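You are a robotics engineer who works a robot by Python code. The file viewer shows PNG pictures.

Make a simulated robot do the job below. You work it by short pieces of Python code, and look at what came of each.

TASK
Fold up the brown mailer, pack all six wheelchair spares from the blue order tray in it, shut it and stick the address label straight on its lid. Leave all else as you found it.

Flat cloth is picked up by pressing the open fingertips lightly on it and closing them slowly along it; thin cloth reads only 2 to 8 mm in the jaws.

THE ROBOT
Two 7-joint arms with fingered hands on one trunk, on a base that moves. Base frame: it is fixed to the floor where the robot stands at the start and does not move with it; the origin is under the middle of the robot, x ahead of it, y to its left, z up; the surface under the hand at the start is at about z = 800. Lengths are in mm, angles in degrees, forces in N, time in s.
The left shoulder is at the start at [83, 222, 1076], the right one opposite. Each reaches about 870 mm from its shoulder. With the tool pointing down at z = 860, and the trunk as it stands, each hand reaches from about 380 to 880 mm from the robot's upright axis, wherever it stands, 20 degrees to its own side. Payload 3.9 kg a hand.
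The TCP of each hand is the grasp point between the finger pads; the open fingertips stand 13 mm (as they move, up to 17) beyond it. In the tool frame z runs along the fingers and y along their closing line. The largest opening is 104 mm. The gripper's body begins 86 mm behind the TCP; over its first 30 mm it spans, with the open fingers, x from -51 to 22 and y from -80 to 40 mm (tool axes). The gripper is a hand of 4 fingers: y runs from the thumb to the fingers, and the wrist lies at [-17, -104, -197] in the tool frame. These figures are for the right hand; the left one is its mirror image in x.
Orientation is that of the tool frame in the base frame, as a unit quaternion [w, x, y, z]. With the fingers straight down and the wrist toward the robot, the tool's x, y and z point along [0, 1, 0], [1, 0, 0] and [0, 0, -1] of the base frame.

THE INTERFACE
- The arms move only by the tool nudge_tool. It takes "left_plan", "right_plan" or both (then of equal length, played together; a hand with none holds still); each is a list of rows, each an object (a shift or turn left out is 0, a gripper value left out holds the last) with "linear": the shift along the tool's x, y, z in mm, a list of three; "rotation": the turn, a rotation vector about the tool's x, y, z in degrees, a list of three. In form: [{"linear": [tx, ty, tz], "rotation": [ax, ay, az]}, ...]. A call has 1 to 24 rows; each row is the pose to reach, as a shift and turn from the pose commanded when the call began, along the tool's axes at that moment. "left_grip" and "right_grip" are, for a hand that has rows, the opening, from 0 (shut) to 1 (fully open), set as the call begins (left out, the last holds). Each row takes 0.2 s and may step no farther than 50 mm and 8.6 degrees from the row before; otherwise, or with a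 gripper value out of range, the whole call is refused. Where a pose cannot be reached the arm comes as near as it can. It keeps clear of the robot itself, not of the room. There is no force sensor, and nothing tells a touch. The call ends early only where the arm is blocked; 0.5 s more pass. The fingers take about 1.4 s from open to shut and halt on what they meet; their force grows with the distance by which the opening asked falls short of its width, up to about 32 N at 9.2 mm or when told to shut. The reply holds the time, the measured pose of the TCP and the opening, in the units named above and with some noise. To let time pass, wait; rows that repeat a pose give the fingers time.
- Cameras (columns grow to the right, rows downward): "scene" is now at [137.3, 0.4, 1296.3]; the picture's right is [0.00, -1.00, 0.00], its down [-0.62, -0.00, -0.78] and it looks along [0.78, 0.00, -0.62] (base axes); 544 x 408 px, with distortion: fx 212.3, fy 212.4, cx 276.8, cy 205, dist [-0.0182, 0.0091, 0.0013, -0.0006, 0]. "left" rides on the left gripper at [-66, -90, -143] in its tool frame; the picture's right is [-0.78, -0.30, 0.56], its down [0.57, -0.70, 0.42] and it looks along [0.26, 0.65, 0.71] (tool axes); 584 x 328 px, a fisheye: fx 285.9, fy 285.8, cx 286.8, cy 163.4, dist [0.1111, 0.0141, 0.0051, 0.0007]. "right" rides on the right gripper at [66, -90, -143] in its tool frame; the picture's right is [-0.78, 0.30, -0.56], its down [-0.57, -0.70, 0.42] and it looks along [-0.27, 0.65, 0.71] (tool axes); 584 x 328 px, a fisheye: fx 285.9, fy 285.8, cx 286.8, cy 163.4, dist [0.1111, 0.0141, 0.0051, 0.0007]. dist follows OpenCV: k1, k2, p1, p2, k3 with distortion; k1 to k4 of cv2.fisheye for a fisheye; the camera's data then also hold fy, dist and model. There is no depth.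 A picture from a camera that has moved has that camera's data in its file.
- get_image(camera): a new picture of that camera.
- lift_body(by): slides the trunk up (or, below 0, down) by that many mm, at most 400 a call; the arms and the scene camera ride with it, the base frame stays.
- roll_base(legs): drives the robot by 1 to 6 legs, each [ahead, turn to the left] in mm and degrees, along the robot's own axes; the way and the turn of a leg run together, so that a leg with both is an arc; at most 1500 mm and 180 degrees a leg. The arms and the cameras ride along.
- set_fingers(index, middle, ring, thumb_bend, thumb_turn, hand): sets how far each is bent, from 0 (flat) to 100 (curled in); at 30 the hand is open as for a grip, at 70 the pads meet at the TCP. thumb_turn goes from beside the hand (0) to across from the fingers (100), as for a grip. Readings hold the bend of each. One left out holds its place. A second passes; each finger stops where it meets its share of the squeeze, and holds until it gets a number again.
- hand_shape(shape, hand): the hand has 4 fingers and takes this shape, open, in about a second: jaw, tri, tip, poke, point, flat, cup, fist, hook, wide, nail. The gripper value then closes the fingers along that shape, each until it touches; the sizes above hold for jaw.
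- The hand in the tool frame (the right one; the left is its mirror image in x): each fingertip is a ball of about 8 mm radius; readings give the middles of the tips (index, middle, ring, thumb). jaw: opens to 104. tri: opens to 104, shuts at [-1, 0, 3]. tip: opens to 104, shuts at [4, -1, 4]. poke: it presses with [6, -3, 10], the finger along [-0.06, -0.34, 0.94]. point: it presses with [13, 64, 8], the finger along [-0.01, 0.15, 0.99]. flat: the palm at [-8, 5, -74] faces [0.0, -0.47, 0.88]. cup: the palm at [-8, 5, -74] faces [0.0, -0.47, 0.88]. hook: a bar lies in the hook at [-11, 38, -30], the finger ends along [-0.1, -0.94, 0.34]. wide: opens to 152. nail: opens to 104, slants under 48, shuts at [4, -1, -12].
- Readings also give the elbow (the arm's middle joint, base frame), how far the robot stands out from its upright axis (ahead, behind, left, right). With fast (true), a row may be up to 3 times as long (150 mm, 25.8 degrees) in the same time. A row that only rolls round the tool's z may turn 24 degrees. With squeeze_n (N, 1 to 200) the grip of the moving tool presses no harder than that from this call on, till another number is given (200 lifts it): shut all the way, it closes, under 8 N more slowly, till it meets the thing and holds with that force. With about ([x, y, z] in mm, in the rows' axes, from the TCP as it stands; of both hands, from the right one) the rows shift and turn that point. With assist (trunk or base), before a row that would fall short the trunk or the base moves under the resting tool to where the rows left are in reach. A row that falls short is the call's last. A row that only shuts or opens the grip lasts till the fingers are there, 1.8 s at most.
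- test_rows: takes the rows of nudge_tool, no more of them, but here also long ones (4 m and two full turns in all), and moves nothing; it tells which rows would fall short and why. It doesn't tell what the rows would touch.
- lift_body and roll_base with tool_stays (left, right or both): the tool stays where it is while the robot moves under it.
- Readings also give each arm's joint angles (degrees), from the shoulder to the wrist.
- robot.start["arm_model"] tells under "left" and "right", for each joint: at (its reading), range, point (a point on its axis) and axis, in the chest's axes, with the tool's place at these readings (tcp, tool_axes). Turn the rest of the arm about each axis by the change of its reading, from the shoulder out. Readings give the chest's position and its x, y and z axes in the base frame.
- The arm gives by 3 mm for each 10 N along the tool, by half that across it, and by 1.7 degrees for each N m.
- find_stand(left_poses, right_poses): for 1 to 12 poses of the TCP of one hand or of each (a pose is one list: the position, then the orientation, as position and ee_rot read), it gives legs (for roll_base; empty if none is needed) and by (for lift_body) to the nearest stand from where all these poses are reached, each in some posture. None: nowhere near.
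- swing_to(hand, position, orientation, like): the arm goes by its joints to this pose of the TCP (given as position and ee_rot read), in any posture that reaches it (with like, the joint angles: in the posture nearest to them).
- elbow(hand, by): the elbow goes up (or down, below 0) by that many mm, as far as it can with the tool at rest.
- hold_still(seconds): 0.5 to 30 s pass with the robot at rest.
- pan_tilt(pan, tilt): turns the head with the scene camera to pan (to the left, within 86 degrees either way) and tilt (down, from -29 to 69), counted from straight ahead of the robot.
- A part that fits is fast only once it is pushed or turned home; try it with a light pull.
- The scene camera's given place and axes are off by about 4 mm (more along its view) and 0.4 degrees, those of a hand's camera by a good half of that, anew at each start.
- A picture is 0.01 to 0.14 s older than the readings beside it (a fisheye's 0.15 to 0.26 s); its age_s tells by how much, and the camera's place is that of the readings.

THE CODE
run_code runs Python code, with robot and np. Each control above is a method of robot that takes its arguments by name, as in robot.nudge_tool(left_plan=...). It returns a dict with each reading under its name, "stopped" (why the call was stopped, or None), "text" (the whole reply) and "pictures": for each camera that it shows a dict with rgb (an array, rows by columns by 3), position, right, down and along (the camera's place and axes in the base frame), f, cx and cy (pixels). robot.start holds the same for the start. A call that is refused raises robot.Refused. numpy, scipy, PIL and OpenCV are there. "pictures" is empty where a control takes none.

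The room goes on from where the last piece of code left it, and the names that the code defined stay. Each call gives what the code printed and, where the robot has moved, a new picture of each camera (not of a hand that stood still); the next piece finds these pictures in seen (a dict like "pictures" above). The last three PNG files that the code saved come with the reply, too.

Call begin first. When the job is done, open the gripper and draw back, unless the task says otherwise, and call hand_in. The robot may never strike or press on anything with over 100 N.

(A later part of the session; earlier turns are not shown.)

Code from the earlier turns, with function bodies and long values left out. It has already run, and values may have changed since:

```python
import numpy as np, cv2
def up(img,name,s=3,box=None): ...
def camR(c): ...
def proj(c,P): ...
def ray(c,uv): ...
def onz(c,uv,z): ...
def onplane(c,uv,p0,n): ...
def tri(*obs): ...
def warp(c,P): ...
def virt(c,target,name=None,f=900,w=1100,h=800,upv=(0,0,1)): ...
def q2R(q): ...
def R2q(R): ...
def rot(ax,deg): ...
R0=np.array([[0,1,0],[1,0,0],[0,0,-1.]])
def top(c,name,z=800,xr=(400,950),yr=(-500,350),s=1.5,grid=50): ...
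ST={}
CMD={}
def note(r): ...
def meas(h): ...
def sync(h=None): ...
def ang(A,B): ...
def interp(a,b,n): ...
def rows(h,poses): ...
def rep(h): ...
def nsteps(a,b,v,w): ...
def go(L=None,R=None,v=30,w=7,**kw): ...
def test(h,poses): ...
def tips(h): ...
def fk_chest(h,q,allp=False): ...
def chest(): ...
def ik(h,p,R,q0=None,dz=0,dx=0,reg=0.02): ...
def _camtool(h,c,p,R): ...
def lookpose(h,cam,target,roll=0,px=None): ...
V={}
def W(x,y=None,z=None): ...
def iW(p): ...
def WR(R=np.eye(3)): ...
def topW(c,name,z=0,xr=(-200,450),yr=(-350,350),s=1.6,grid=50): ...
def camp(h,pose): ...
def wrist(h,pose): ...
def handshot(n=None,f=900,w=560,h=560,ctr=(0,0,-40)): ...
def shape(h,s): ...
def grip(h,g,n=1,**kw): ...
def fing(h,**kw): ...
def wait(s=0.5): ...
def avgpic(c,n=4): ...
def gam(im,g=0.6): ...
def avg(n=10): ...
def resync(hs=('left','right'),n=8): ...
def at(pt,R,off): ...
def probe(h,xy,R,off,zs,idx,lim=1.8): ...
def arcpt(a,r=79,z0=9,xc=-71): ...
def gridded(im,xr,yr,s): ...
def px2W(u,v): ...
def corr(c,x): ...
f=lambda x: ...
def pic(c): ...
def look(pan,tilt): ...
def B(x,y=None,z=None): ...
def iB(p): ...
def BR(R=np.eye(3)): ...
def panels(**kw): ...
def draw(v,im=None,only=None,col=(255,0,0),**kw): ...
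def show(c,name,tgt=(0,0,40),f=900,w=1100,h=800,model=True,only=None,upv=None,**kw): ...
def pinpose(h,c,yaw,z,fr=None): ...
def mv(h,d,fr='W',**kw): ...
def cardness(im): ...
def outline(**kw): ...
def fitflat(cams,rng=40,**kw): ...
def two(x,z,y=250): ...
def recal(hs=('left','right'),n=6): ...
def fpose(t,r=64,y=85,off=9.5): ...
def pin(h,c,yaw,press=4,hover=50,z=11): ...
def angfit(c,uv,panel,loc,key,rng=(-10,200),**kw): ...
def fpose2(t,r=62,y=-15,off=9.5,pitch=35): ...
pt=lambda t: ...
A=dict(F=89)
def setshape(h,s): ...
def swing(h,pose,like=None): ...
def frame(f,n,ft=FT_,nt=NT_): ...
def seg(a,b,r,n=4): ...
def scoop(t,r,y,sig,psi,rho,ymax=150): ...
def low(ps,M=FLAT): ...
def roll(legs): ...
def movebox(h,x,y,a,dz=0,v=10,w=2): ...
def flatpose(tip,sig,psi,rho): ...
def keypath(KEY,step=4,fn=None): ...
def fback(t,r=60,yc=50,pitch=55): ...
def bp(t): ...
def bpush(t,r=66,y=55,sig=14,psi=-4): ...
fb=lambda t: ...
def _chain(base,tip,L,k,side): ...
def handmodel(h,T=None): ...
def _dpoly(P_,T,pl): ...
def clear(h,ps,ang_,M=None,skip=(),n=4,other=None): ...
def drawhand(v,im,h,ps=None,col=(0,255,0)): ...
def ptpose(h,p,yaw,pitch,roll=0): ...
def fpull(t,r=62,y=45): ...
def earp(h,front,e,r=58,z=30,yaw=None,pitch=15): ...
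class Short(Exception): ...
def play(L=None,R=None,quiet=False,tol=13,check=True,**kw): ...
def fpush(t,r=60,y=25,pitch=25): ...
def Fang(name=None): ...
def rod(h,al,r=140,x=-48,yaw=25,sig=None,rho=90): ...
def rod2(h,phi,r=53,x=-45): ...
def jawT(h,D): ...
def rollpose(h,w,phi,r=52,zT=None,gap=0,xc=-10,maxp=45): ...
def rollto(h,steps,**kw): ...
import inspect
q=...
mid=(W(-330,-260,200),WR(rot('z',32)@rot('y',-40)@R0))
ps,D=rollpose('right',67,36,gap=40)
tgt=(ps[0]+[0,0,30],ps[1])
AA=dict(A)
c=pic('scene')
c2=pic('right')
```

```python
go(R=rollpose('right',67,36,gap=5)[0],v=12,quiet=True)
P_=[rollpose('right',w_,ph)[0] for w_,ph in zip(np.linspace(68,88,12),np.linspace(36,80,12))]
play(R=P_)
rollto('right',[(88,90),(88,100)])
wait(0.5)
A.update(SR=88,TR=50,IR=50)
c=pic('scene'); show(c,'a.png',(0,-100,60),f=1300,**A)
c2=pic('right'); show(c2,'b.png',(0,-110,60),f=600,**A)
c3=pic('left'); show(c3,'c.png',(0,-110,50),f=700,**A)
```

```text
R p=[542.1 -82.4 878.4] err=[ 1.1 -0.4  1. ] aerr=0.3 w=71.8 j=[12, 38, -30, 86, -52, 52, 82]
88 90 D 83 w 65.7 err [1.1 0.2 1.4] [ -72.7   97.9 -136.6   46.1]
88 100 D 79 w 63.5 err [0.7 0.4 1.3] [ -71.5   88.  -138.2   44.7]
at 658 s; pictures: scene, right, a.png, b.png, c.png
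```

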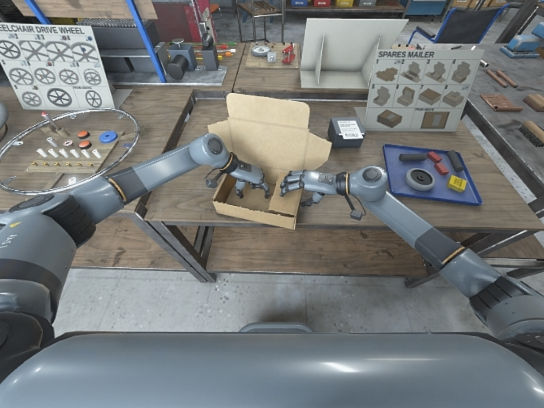

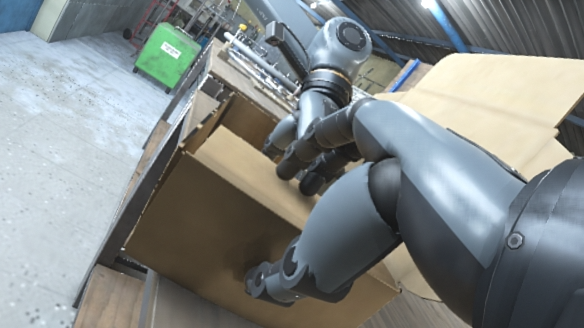

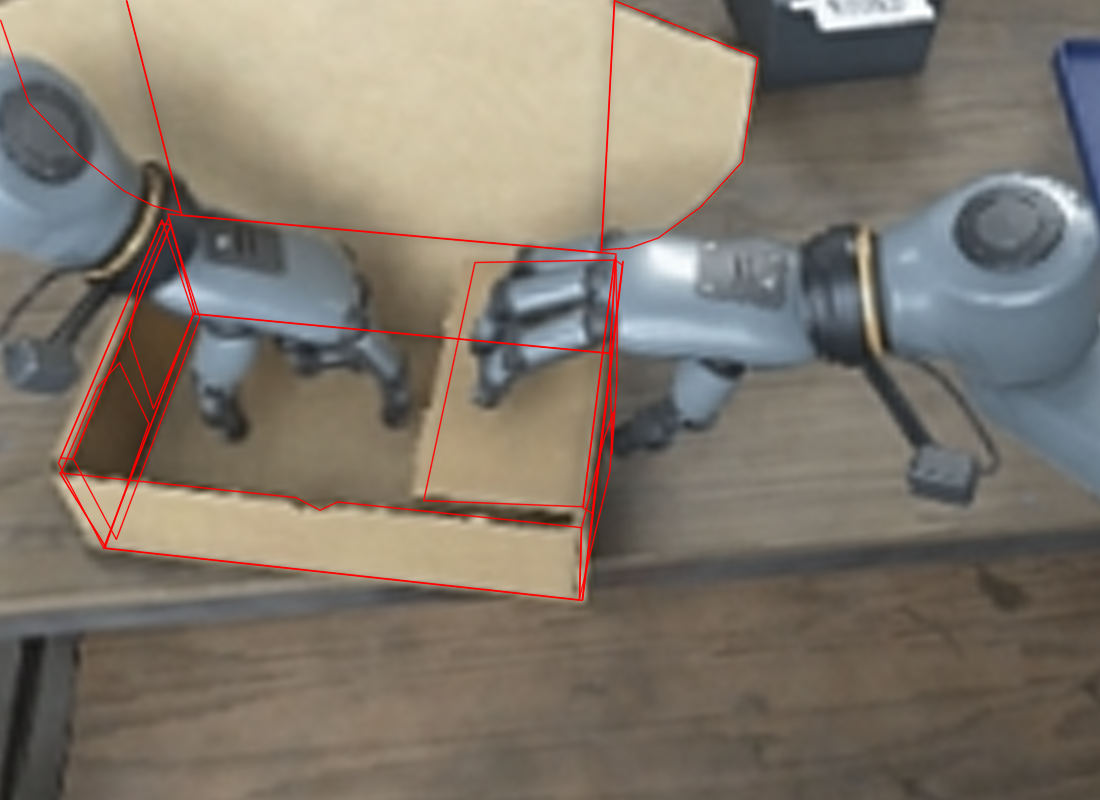

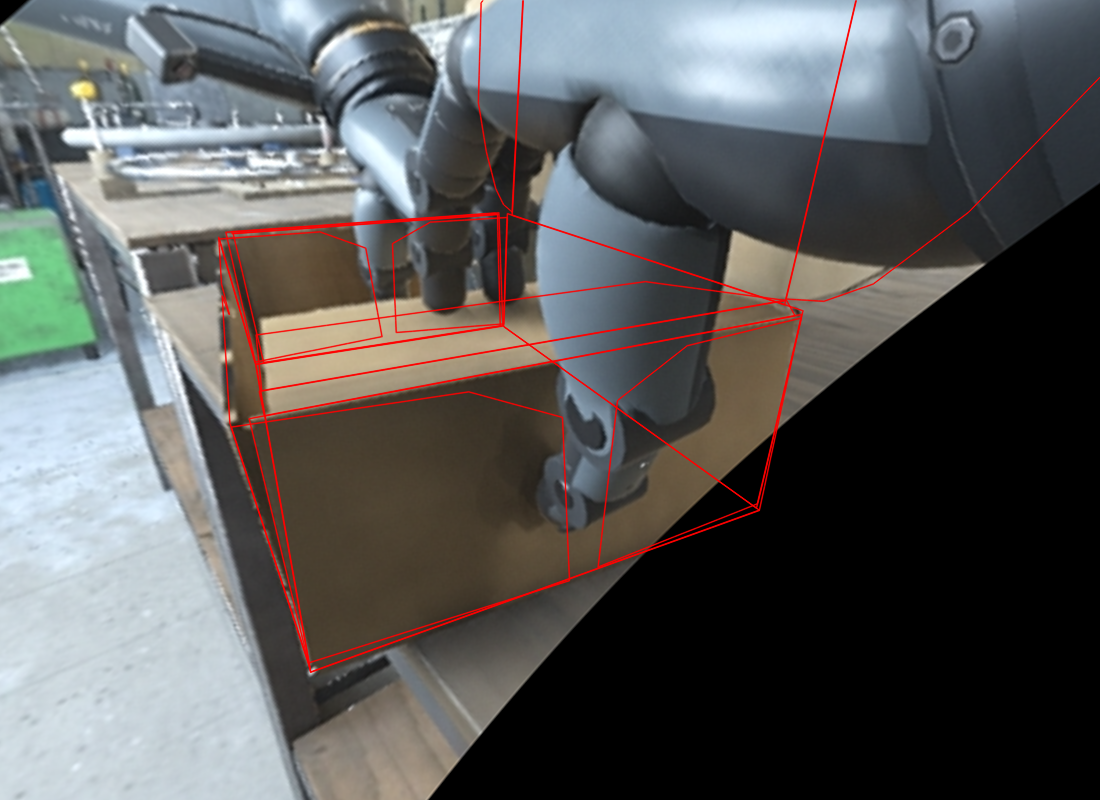

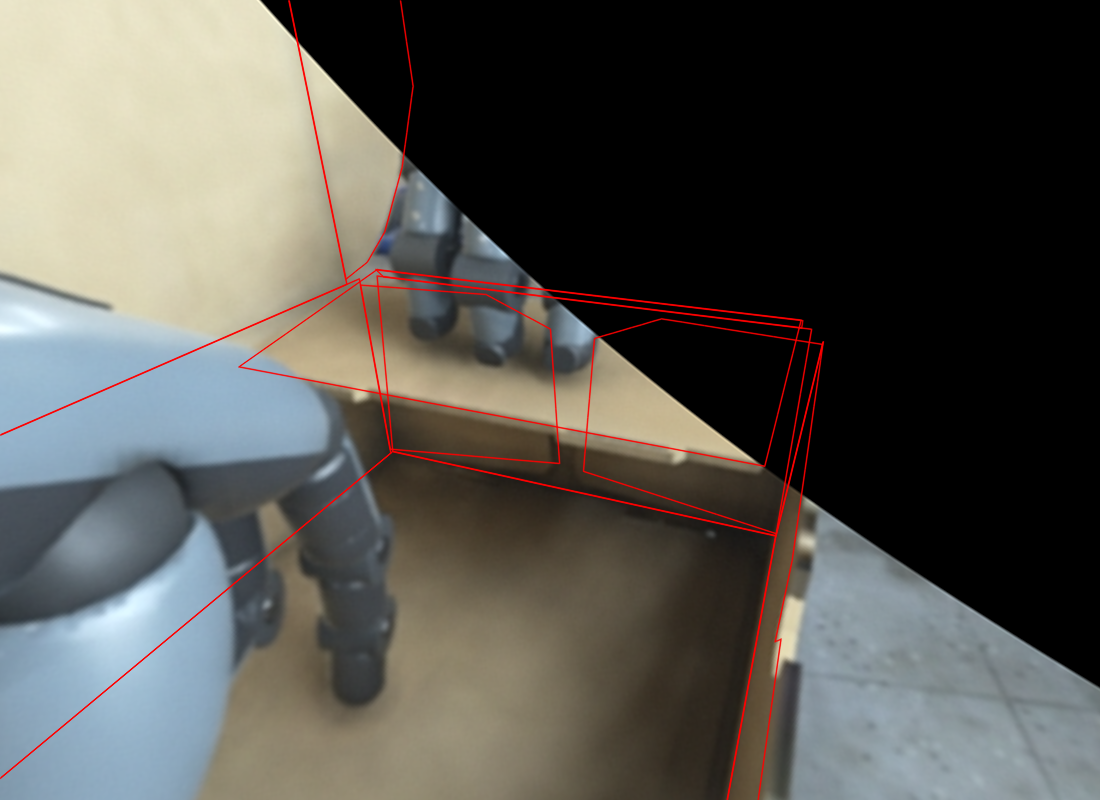

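```python
for st in [(88,110),(88,120),(88,130),(88,140),(88,150)]:
    print(iB(rollpose('right',*st)[0][0]))
rollto('right',[(88,110),(88,120),(88,130),(88,140),(88,150)])
wait(0.5)
A.update(SR=88,TR=75,IR=75)
c=pic('scene'); show(c,'a.png',(0,-100,60),f=1300,**A)
c2=pic('right'); show(c2,'b.png',(0,-110,60),f=600,**A)
c3=pic('left'); show(c3,'c.png',(0,-110,30),f=900,**A)
```

```text
[ -10.  -106.1   63.8]
[ -10.  -106.7   59.2]
[ -10.  -108.    53.7]
[ -10.  -110.1   48.5]
[ -10.  -112.9   43.7]
88 110 D 74 w 58.8 err [ 1.  -0.3  0.5] [ -70.7   78.1 -138.5   44. ]
88 120 D 69 w 53.7 err [-0.2 -0.2  1.6] [ -73.3   69.8 -139.5   45.7]
88 130 D 64 w 45.9 err [ 0.9 -0.6  2.3] [ -76.7   61.2 -136.2   44.7]
88 140 D 58 w 40.9 err [0.2 0.6 0.8] [ -80.7   50.9 -134.1   41.9]
88 150 D 51 w 32.2 err [0.8 1.  1.4] [ -86.3   44.1 -134.3   39.4]
at 664 s; pictures: scene, right, a.png, b.png, c.png
```

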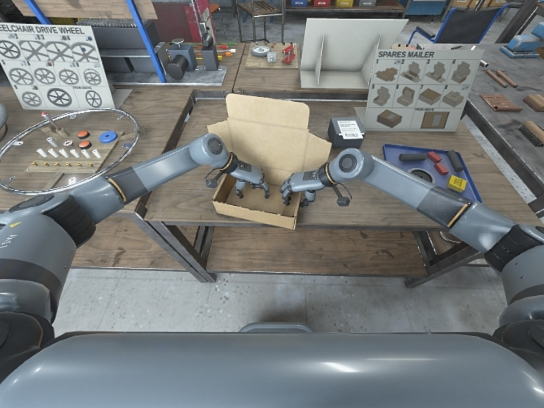

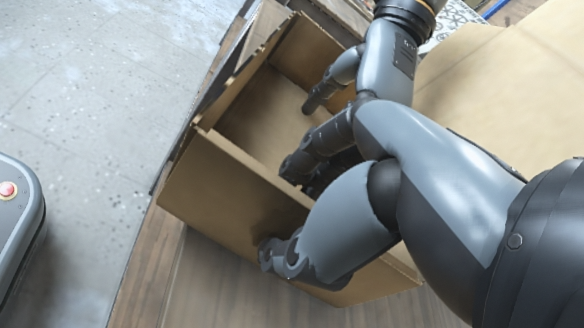

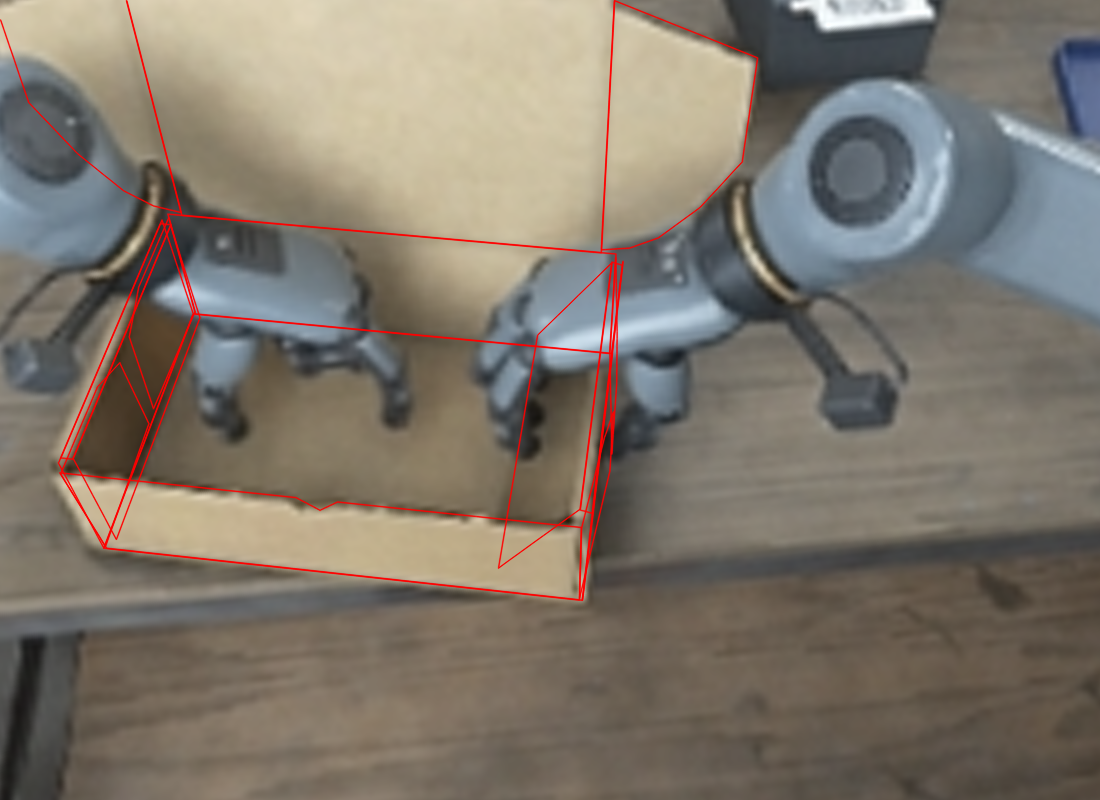

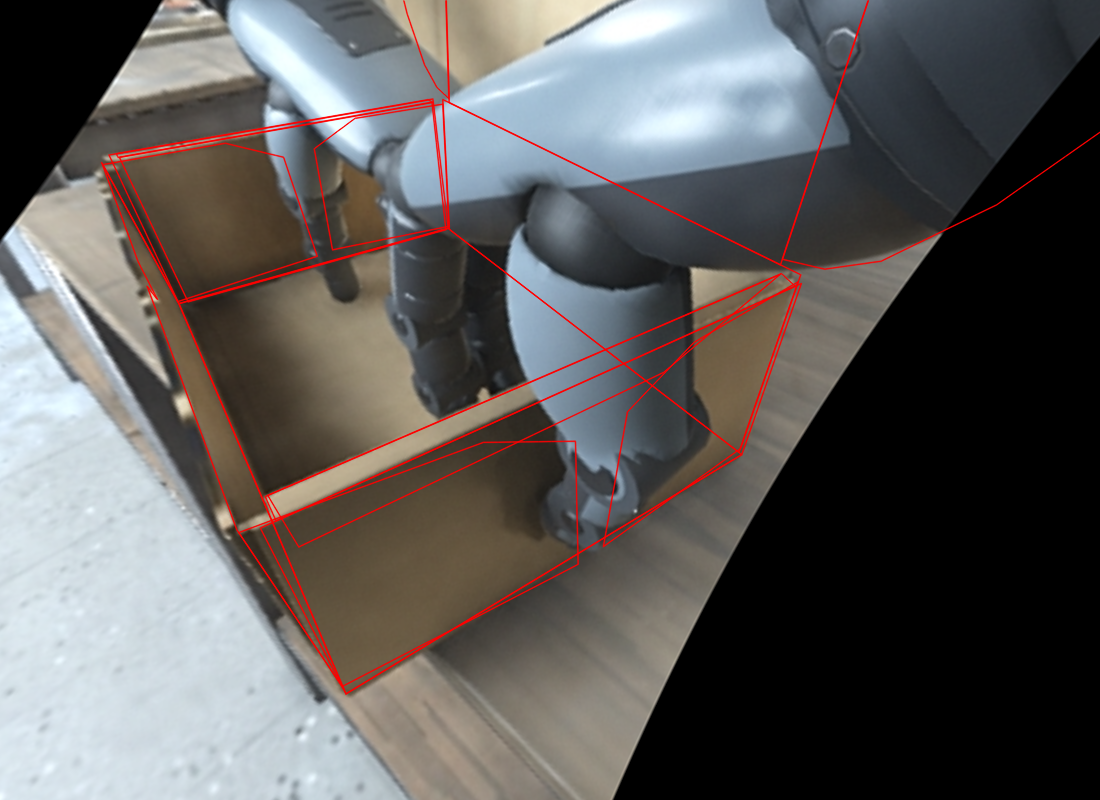

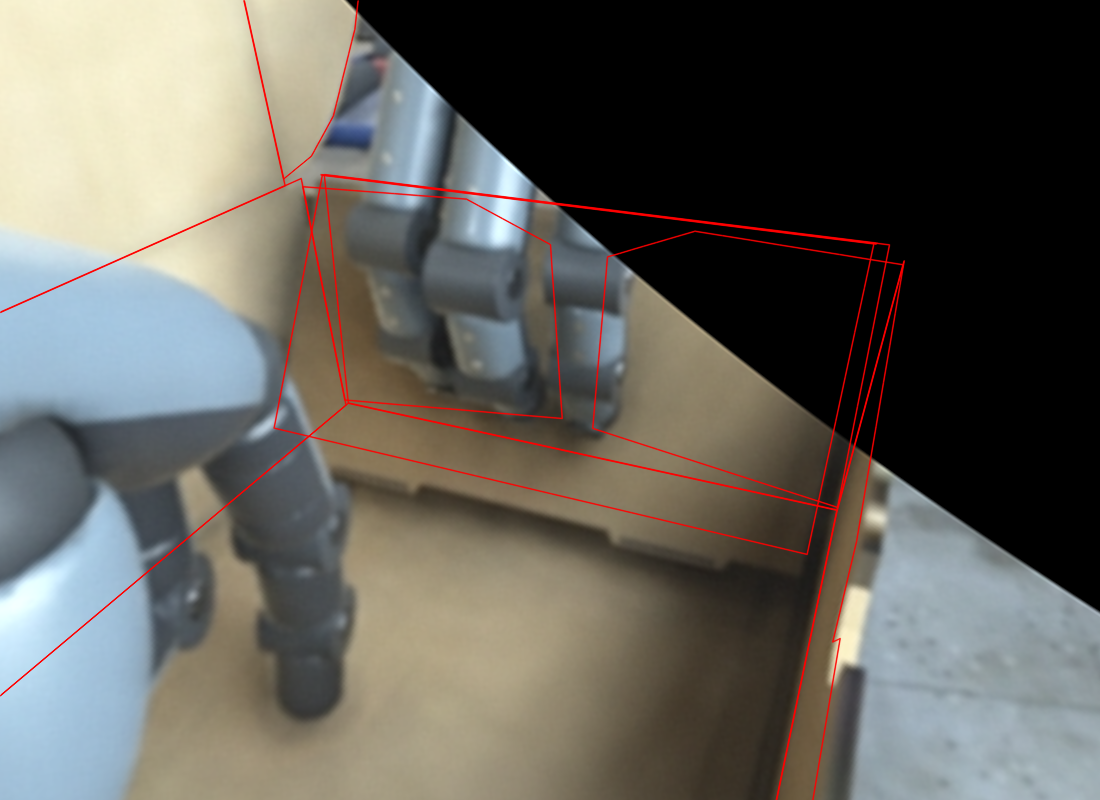

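```python
go(R=(B(-10,-116,44),BR(rot('z',90)@R0@rot('x',0))),v=3,w=3,right_grip=0.25)
print(iB(tips('right')))
go(R=(B(-10,-119,43),BR(rot('z',90)@R0)),v=3,w=3,right_grip=0.14)
print(iB(tips('right')))
grip('right',0.0,n=3,squeeze_n=32); wait(0.7)
print(rep('right'),iB(tips('right')))
A.update(SR=90,TR=90,IR=90)
c=pic('scene'); show(c,'a.png',(0,-100,60),f=1300,**A)
c2=pic('right'); show(c2,'b.png',(0,-110,60),f=600,**A)
c3=pic('left'); show(c3,'c.png',(0,-110,30),f=900,model=False)
```

```text
R p=[542.6 -88.  843.8] err=[ 1.7  0.3 -0.2] aerr=0.4 w=22.3 j=[42, 53, -54, 91, -89, 52, 135]
[[ -15.7  -96.3   39. ]
 [   2.8  -95.7   40.1]
 [  23.2  -95.    43.9]
 [  -8.1 -133.2   40.7]]
R p=[541.8 -89.9 842.1] err=[ 1.   1.4 -0.9] aerr=0.5 w=21.7 j=[42, 53, -54, 92, -89, 52, 135]
[[ -17.1  -99.3   38.7]
 [   2.   -99.4   39.2]
 [  21.8  -99.7   42.7]
 [  -7.6 -132.8   40. ]]
R p=[541.8 -90.4 842.6] err=[ 1.   0.9 -0.4] aerr=0.4 w=18.3 j=[42, 53, -54, 92, -89, 52, 135] [[ -17.7 -103.2   39.7]
 [   2.3 -100.5   39.3]
 [  21.5 -101.3   43.8]
 [  -7.8 -132.1   41.7]]
at 670 s; pictures: scene, right, a.png, b.png, c.png
```

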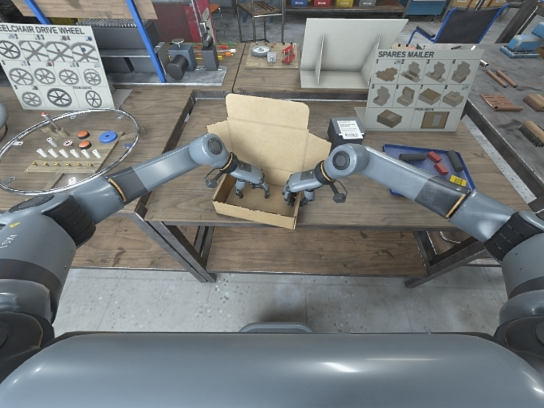

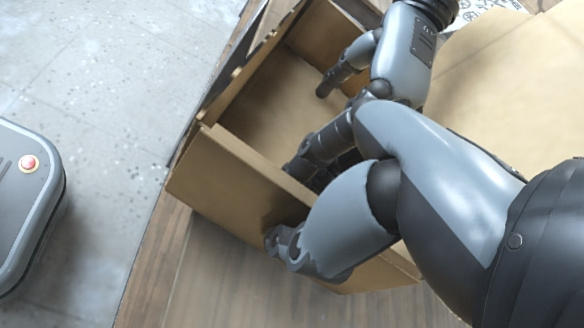

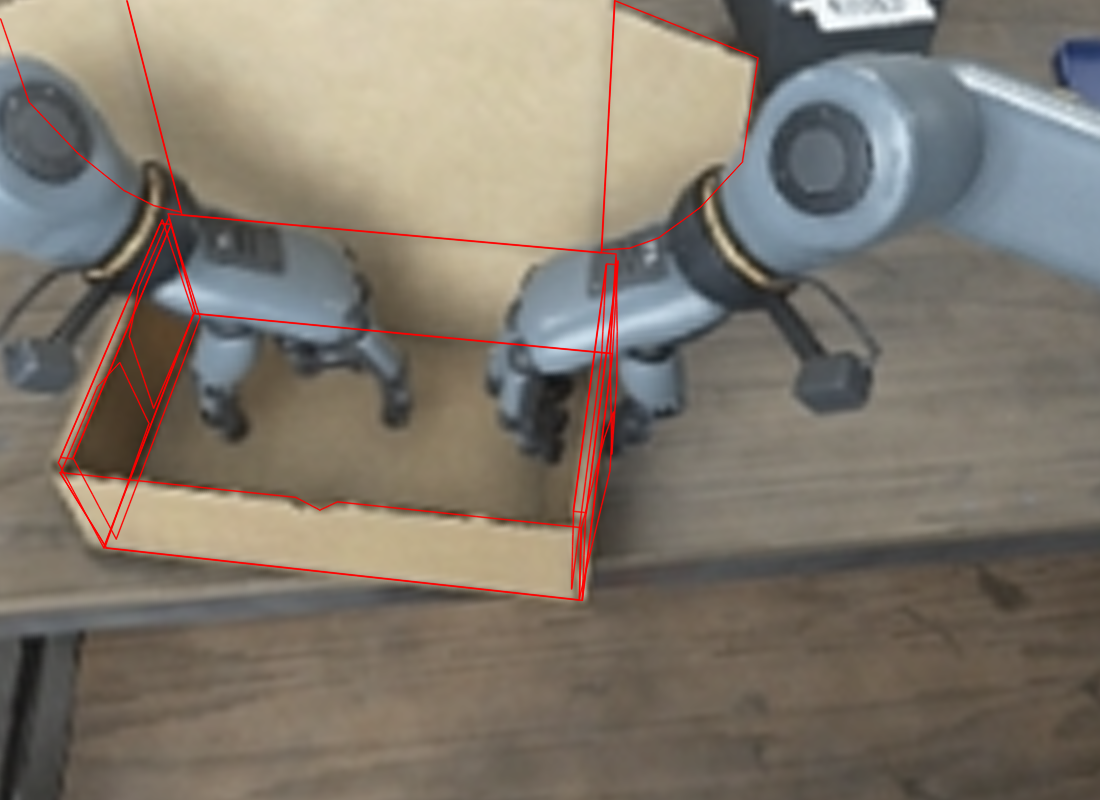

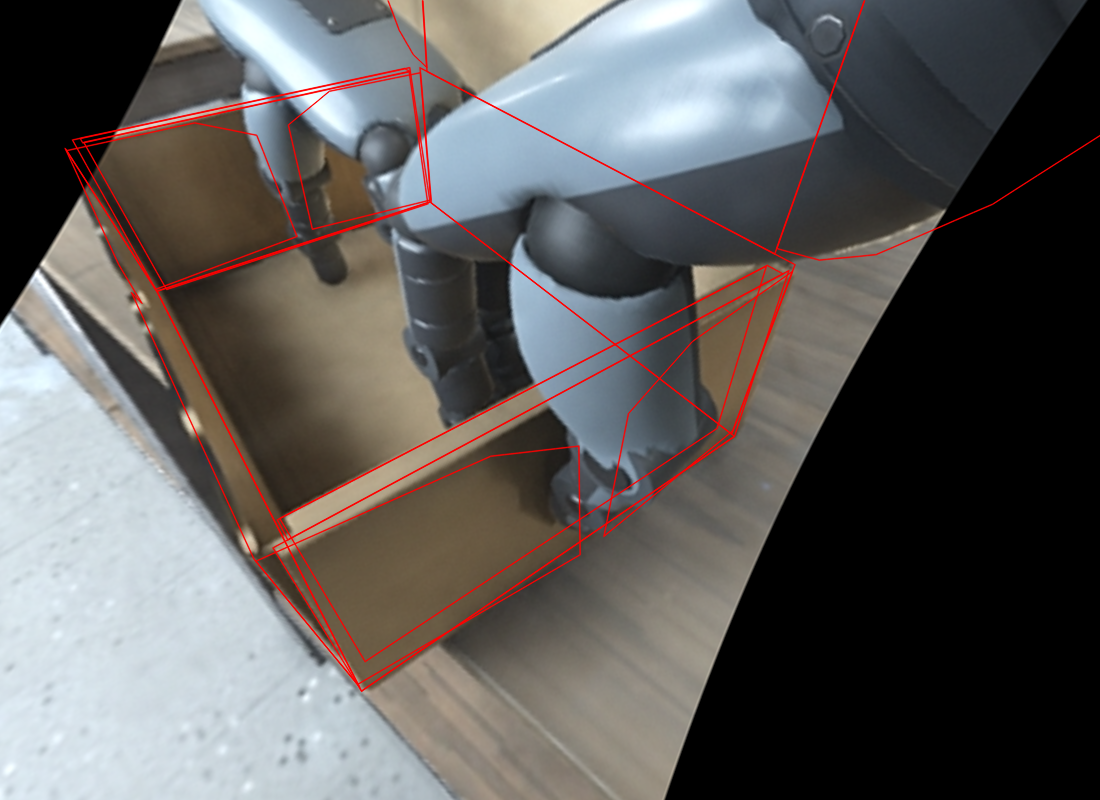

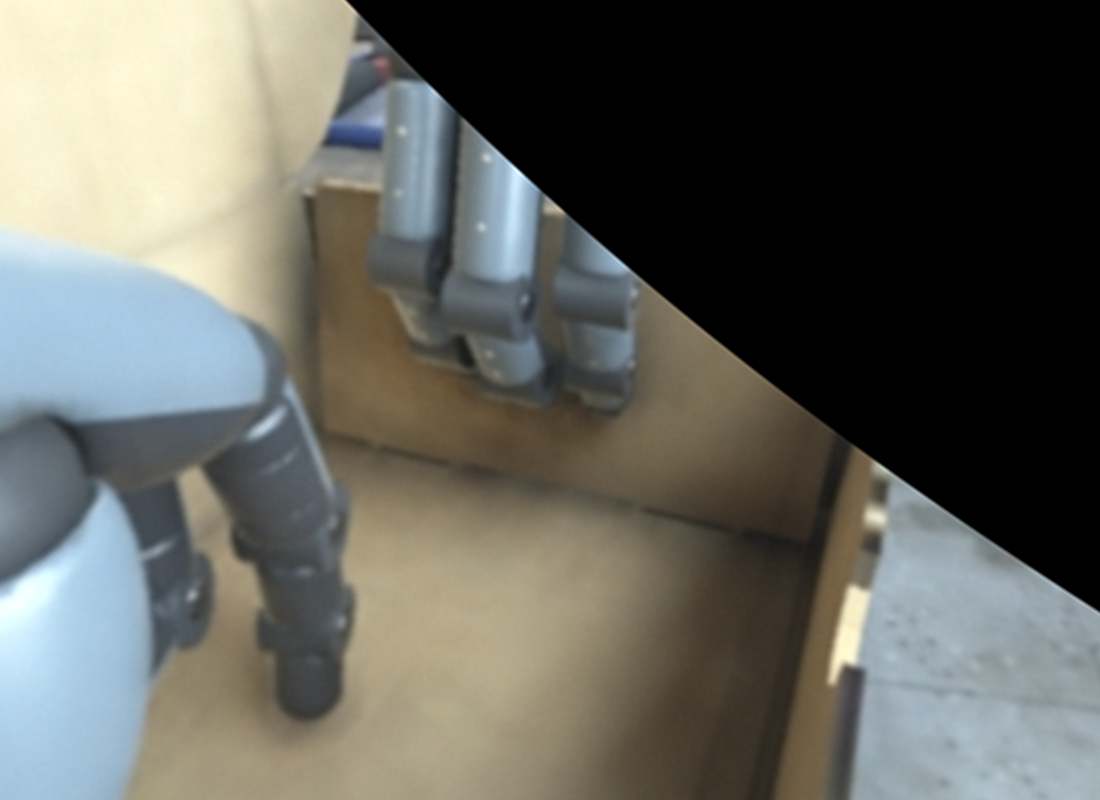

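```python
grip('right',0.25,n=2)
go(R=(B(-10,-123,43),BR(rot('z',90)@R0)),v=3,w=3)
print(iB(tips('right')))
grip('right',0.0,n=3,squeeze_n=32); wait(0.7)
print(rep('right'),iB(tips('right')))
c=pic('scene'); show(c,'a.png',(0,-100,60),f=1300,**A)
c3=pic('left'); show(c3,'c.png',(0,-110,30),f=900,model=False)
```

```text
R p=[541.6 -94.8 843.6] err=[0.9 0.5 0.6] aerr=0.4 w=26.2 j=[42, 54, -54, 92, -88, 52, 134]
[[ -17.7 -105.6   40.7]
 [   1.8 -102.8   40.7]
 [  21.9 -103.5   43.4]
 [  -7.8 -142.6   41.5]]
R p=[541.9 -93.9 843.1] err=[1.2 1.4 0.1] aerr=0.3 w=8.9 j=[42, 54, -54, 92, -88, 52, 134] [[ -17.5 -110.6   40.1]
 [   2.1 -109.5   40.4]
 [  20.6 -109.7   43.2]
 [  -8.3 -129.3   41.5]]
at 676 s; pictures: scene, right, a.png, c.png
```

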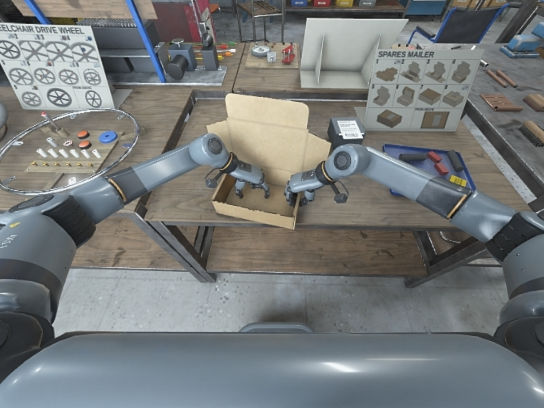

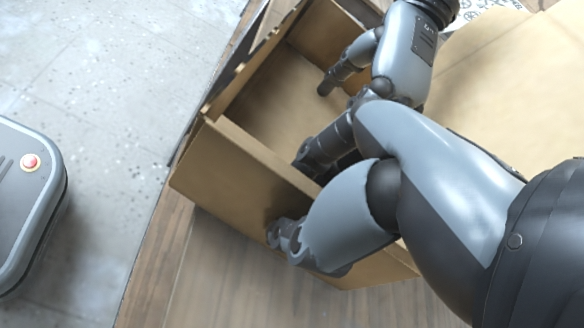

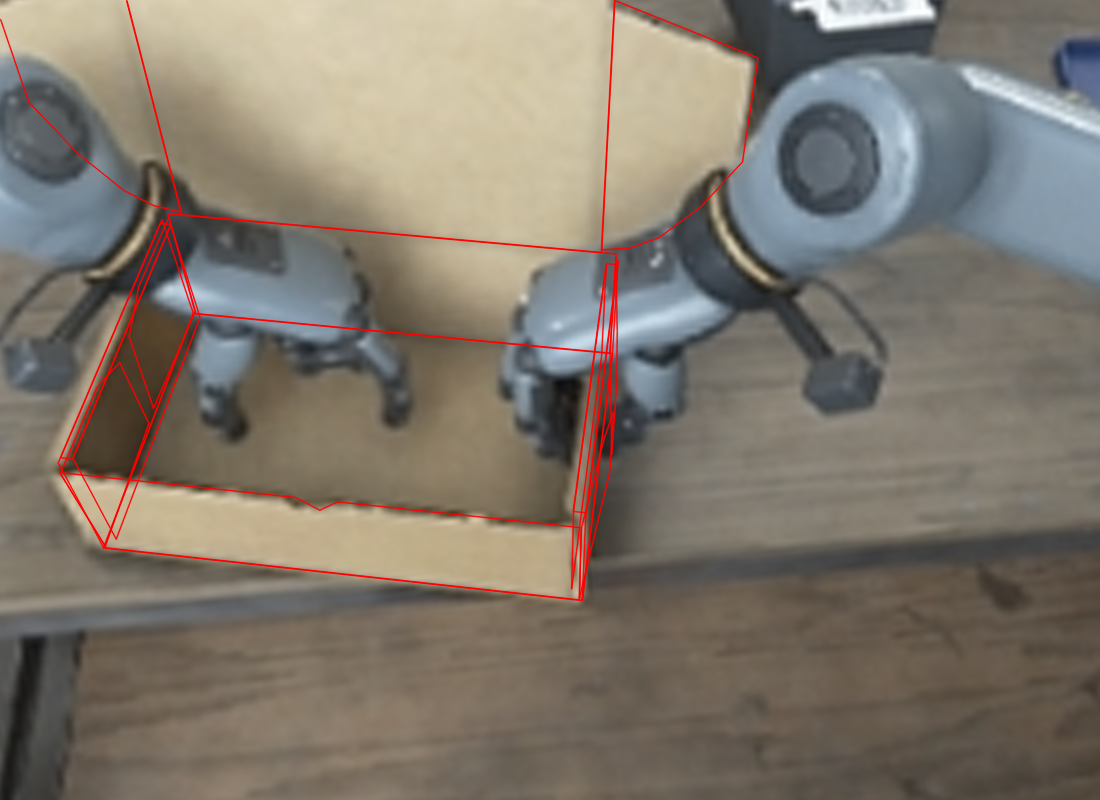

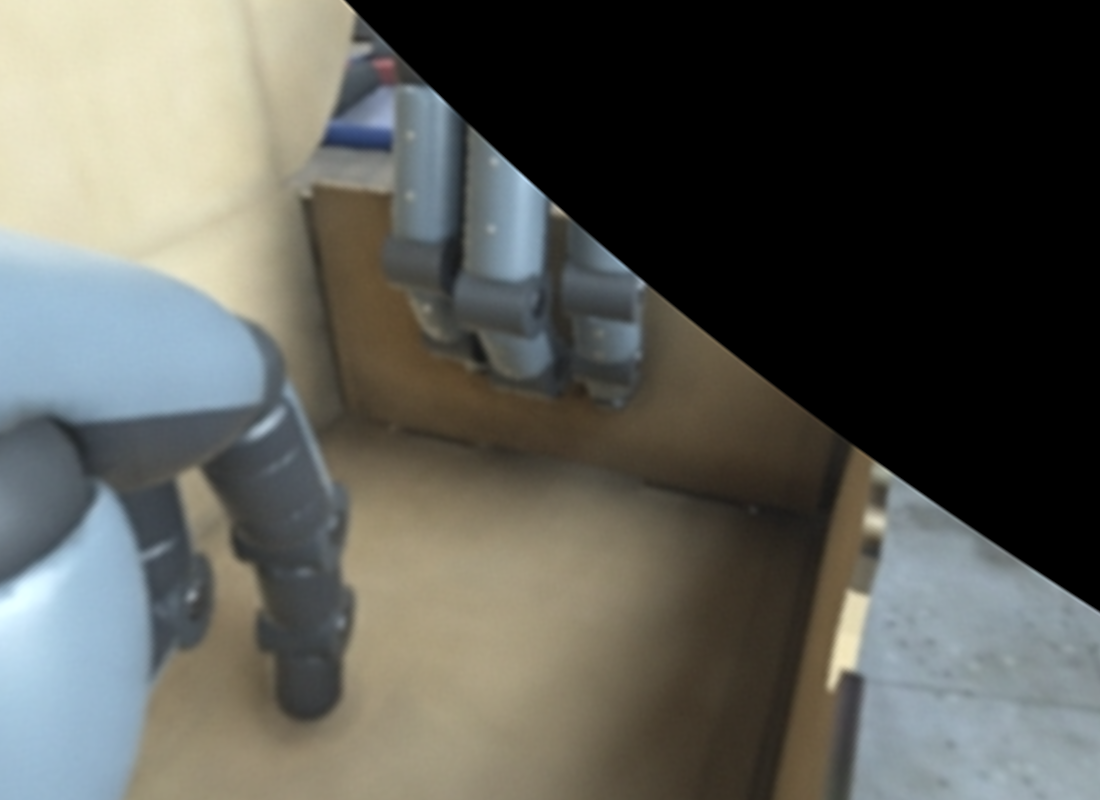

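```python
go(R=(B(-10,-121,43),CMD['right'][1]),v=3,quiet=True)
for g in (0.15,0.3,0.6):
    grip('right',g,n=2,squeeze_n=20); print(g,ST['right_grip_width'],iB(tips('right'))[:,1])
wait(1.0)
c=pic('scene'); show(c,'a.png',(0,-100,60),f=1300,**A)
c2=pic('right'); show(c2,'b.png',(0,-110,60),f=600,**A)
c3=pic('left'); show(c3,'c.png',(0,-110,30),f=900,model=False)
```

```text
0.15 18.3 [-106.7 -106.6 -105.7 -133.4]
0.3 31.5 [ -97.2  -96.6  -97.3 -144. ]
0.6 60.0 [ -81.7  -81.   -80.9 -160.1]
at 681 s; pictures: scene, right, a.png, b.png, c.png
```

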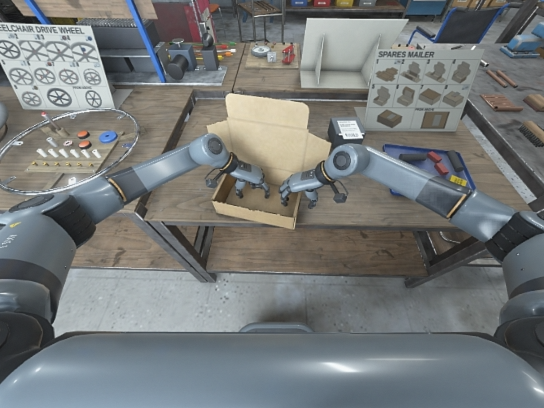

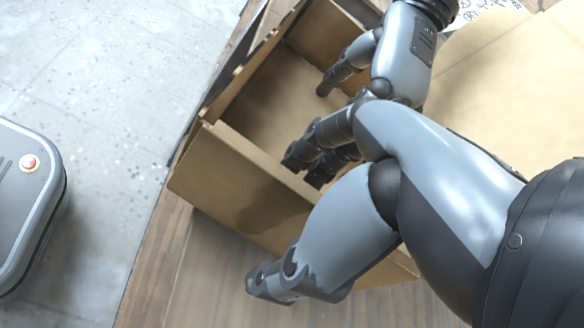

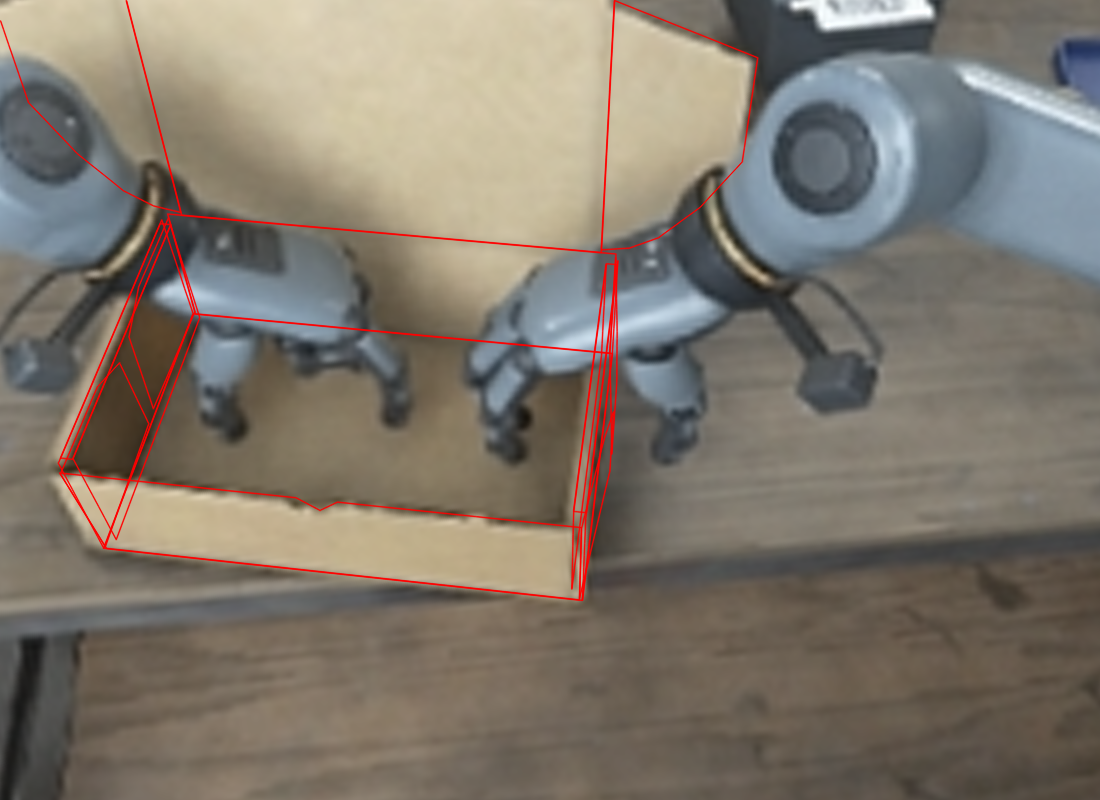

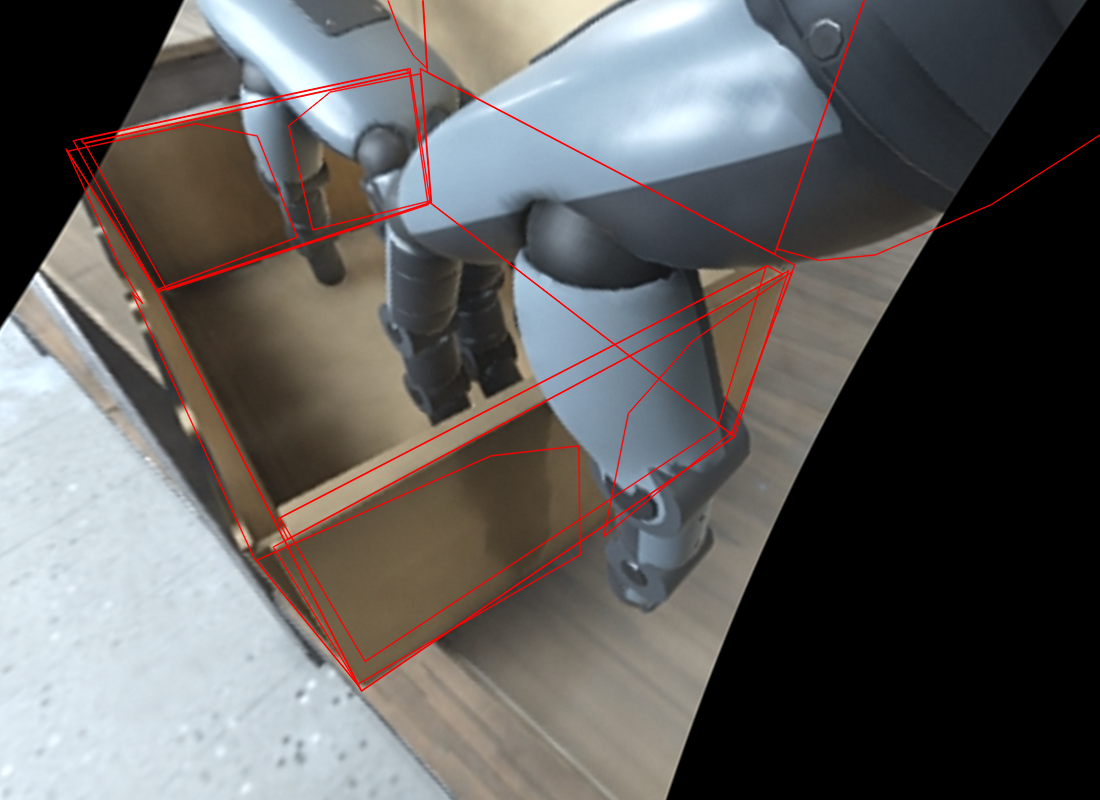

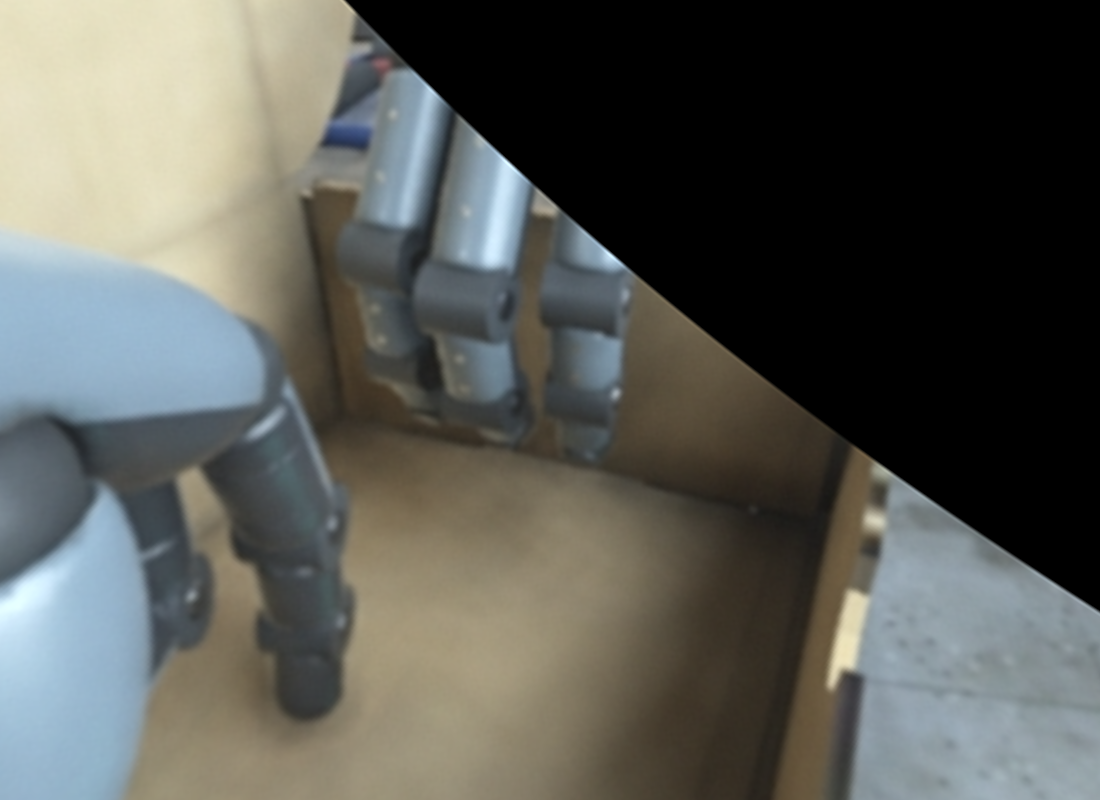

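```python
go(R=(B(-10,-121,50),CMD['right'][1]),v=5,quiet=True)
grip('right',0.0,n=3,squeeze_n=20); print(ST['right_grip_width'],iB(tips('right')))
p,R=CMD['left']
P1=(p+[0,0,40],R); P2=(p+BR()@[-20,0,125],R); P3=(p+BR()@[-130,120,170],R)
for P_ in (P1,P2,P3): print(clear('left',P_,A,other=CMD['right']))
go(L=P1,v=8,quiet=True); go(L=[P2,P3],v=25)
movebox('right',-115,-20,1.0,dz=0,v=10,w=1.5)
wait(0.5)
c=pic('scene'); show(c,'a.png',(0,0,60),f=900,**A)
```

```text
2.8 [[ -15.1 -111.7   46.5]
 [   2.6 -111.    47.5]
 [  22.  -111.1   50.3]
 [  -8.1 -132.1   47.4]]
[(26, 'IL', 'thP'), (26, 'TL', 'thP'), (29, 'B', 'ringP'), (29, 'LID', 'palm')]
[(54, 'IL', 'thT'), (54, 'TL', 'thT'), (56, 'LID', 'palm'), (58, 'SL', 'thT')]
[(89, 'F', 'idxT'), (89, 'SL', 'idxT'), (89, 'TL', 'idxT'), (90, 'EFL', 'idxT')]
L p=[437.  186.7 977.2] err=[1.  0.4 0.6] aerr=0.3 w=76.5 j=[37, 88, -46, 104, -55, 62, 110]
R p=[ 628.6 -149.5  851.1] err=[2.7 0.1 1.1] aerr=0.3 w=2.2 j=[47, 48, -51, 67, -74, 69, 101]
at 693 s; pictures: scene, right, left, a.png
```

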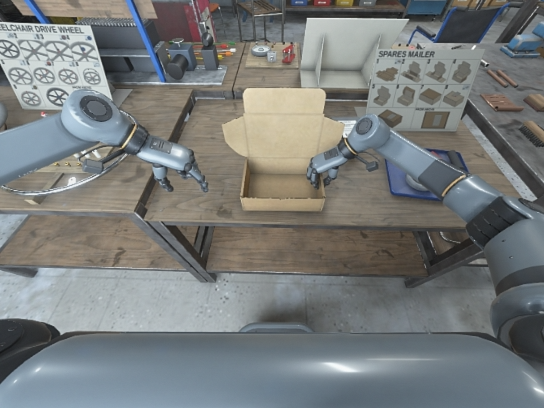

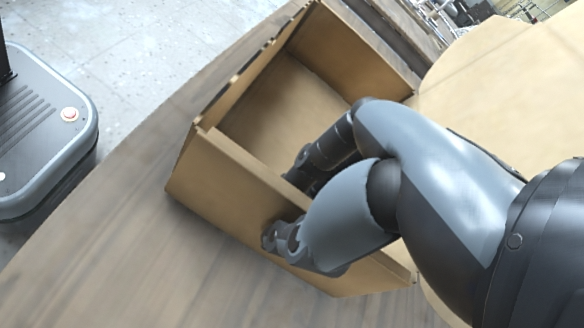

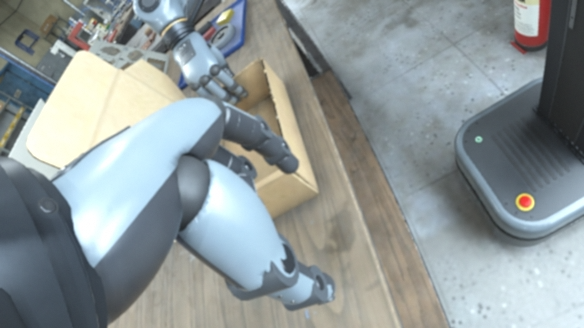

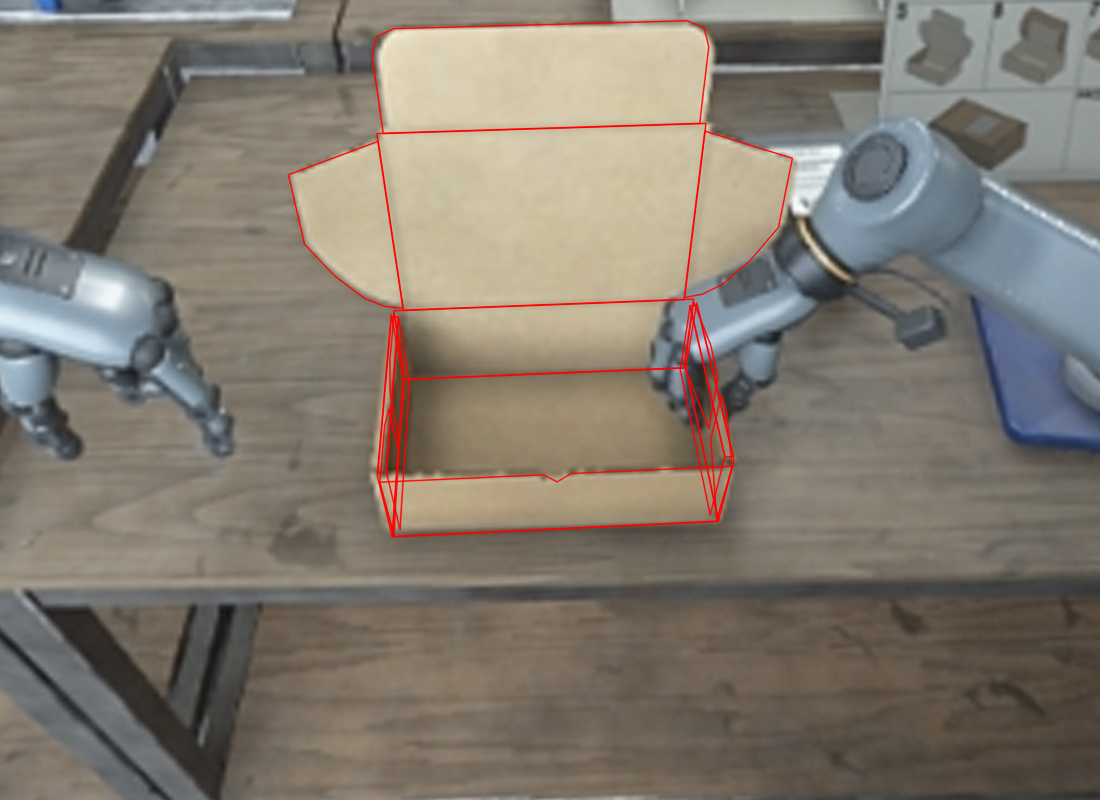

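```python
grip('right',0.5,n=2)
p,R=CMD['right']
go(R=[(p+[0,0,90],R),(B(-120,-200,200),BR(rot('z',20)@R0))],v=25)
c=look(-42,42); c=avgpic('scene',4); V['tray2']=c
topW(c,'a.png',z=15,xr=(-260,260),yr=(-820,-200),s=2.0,grid=50)
up(c,'b.png',2)
print(iW(c['position']))
```

```text
R p=[ 538.  -252.9 1001.3] err=[ 0.5 -0.7  1.3] aerr=0.1 w=49.7 j=[10, 27, 16, 127, -137, 103, 173]
[-588.6  -55.3  611.5]
at 700 s; pictures: scene, right, a.png, b.png
```

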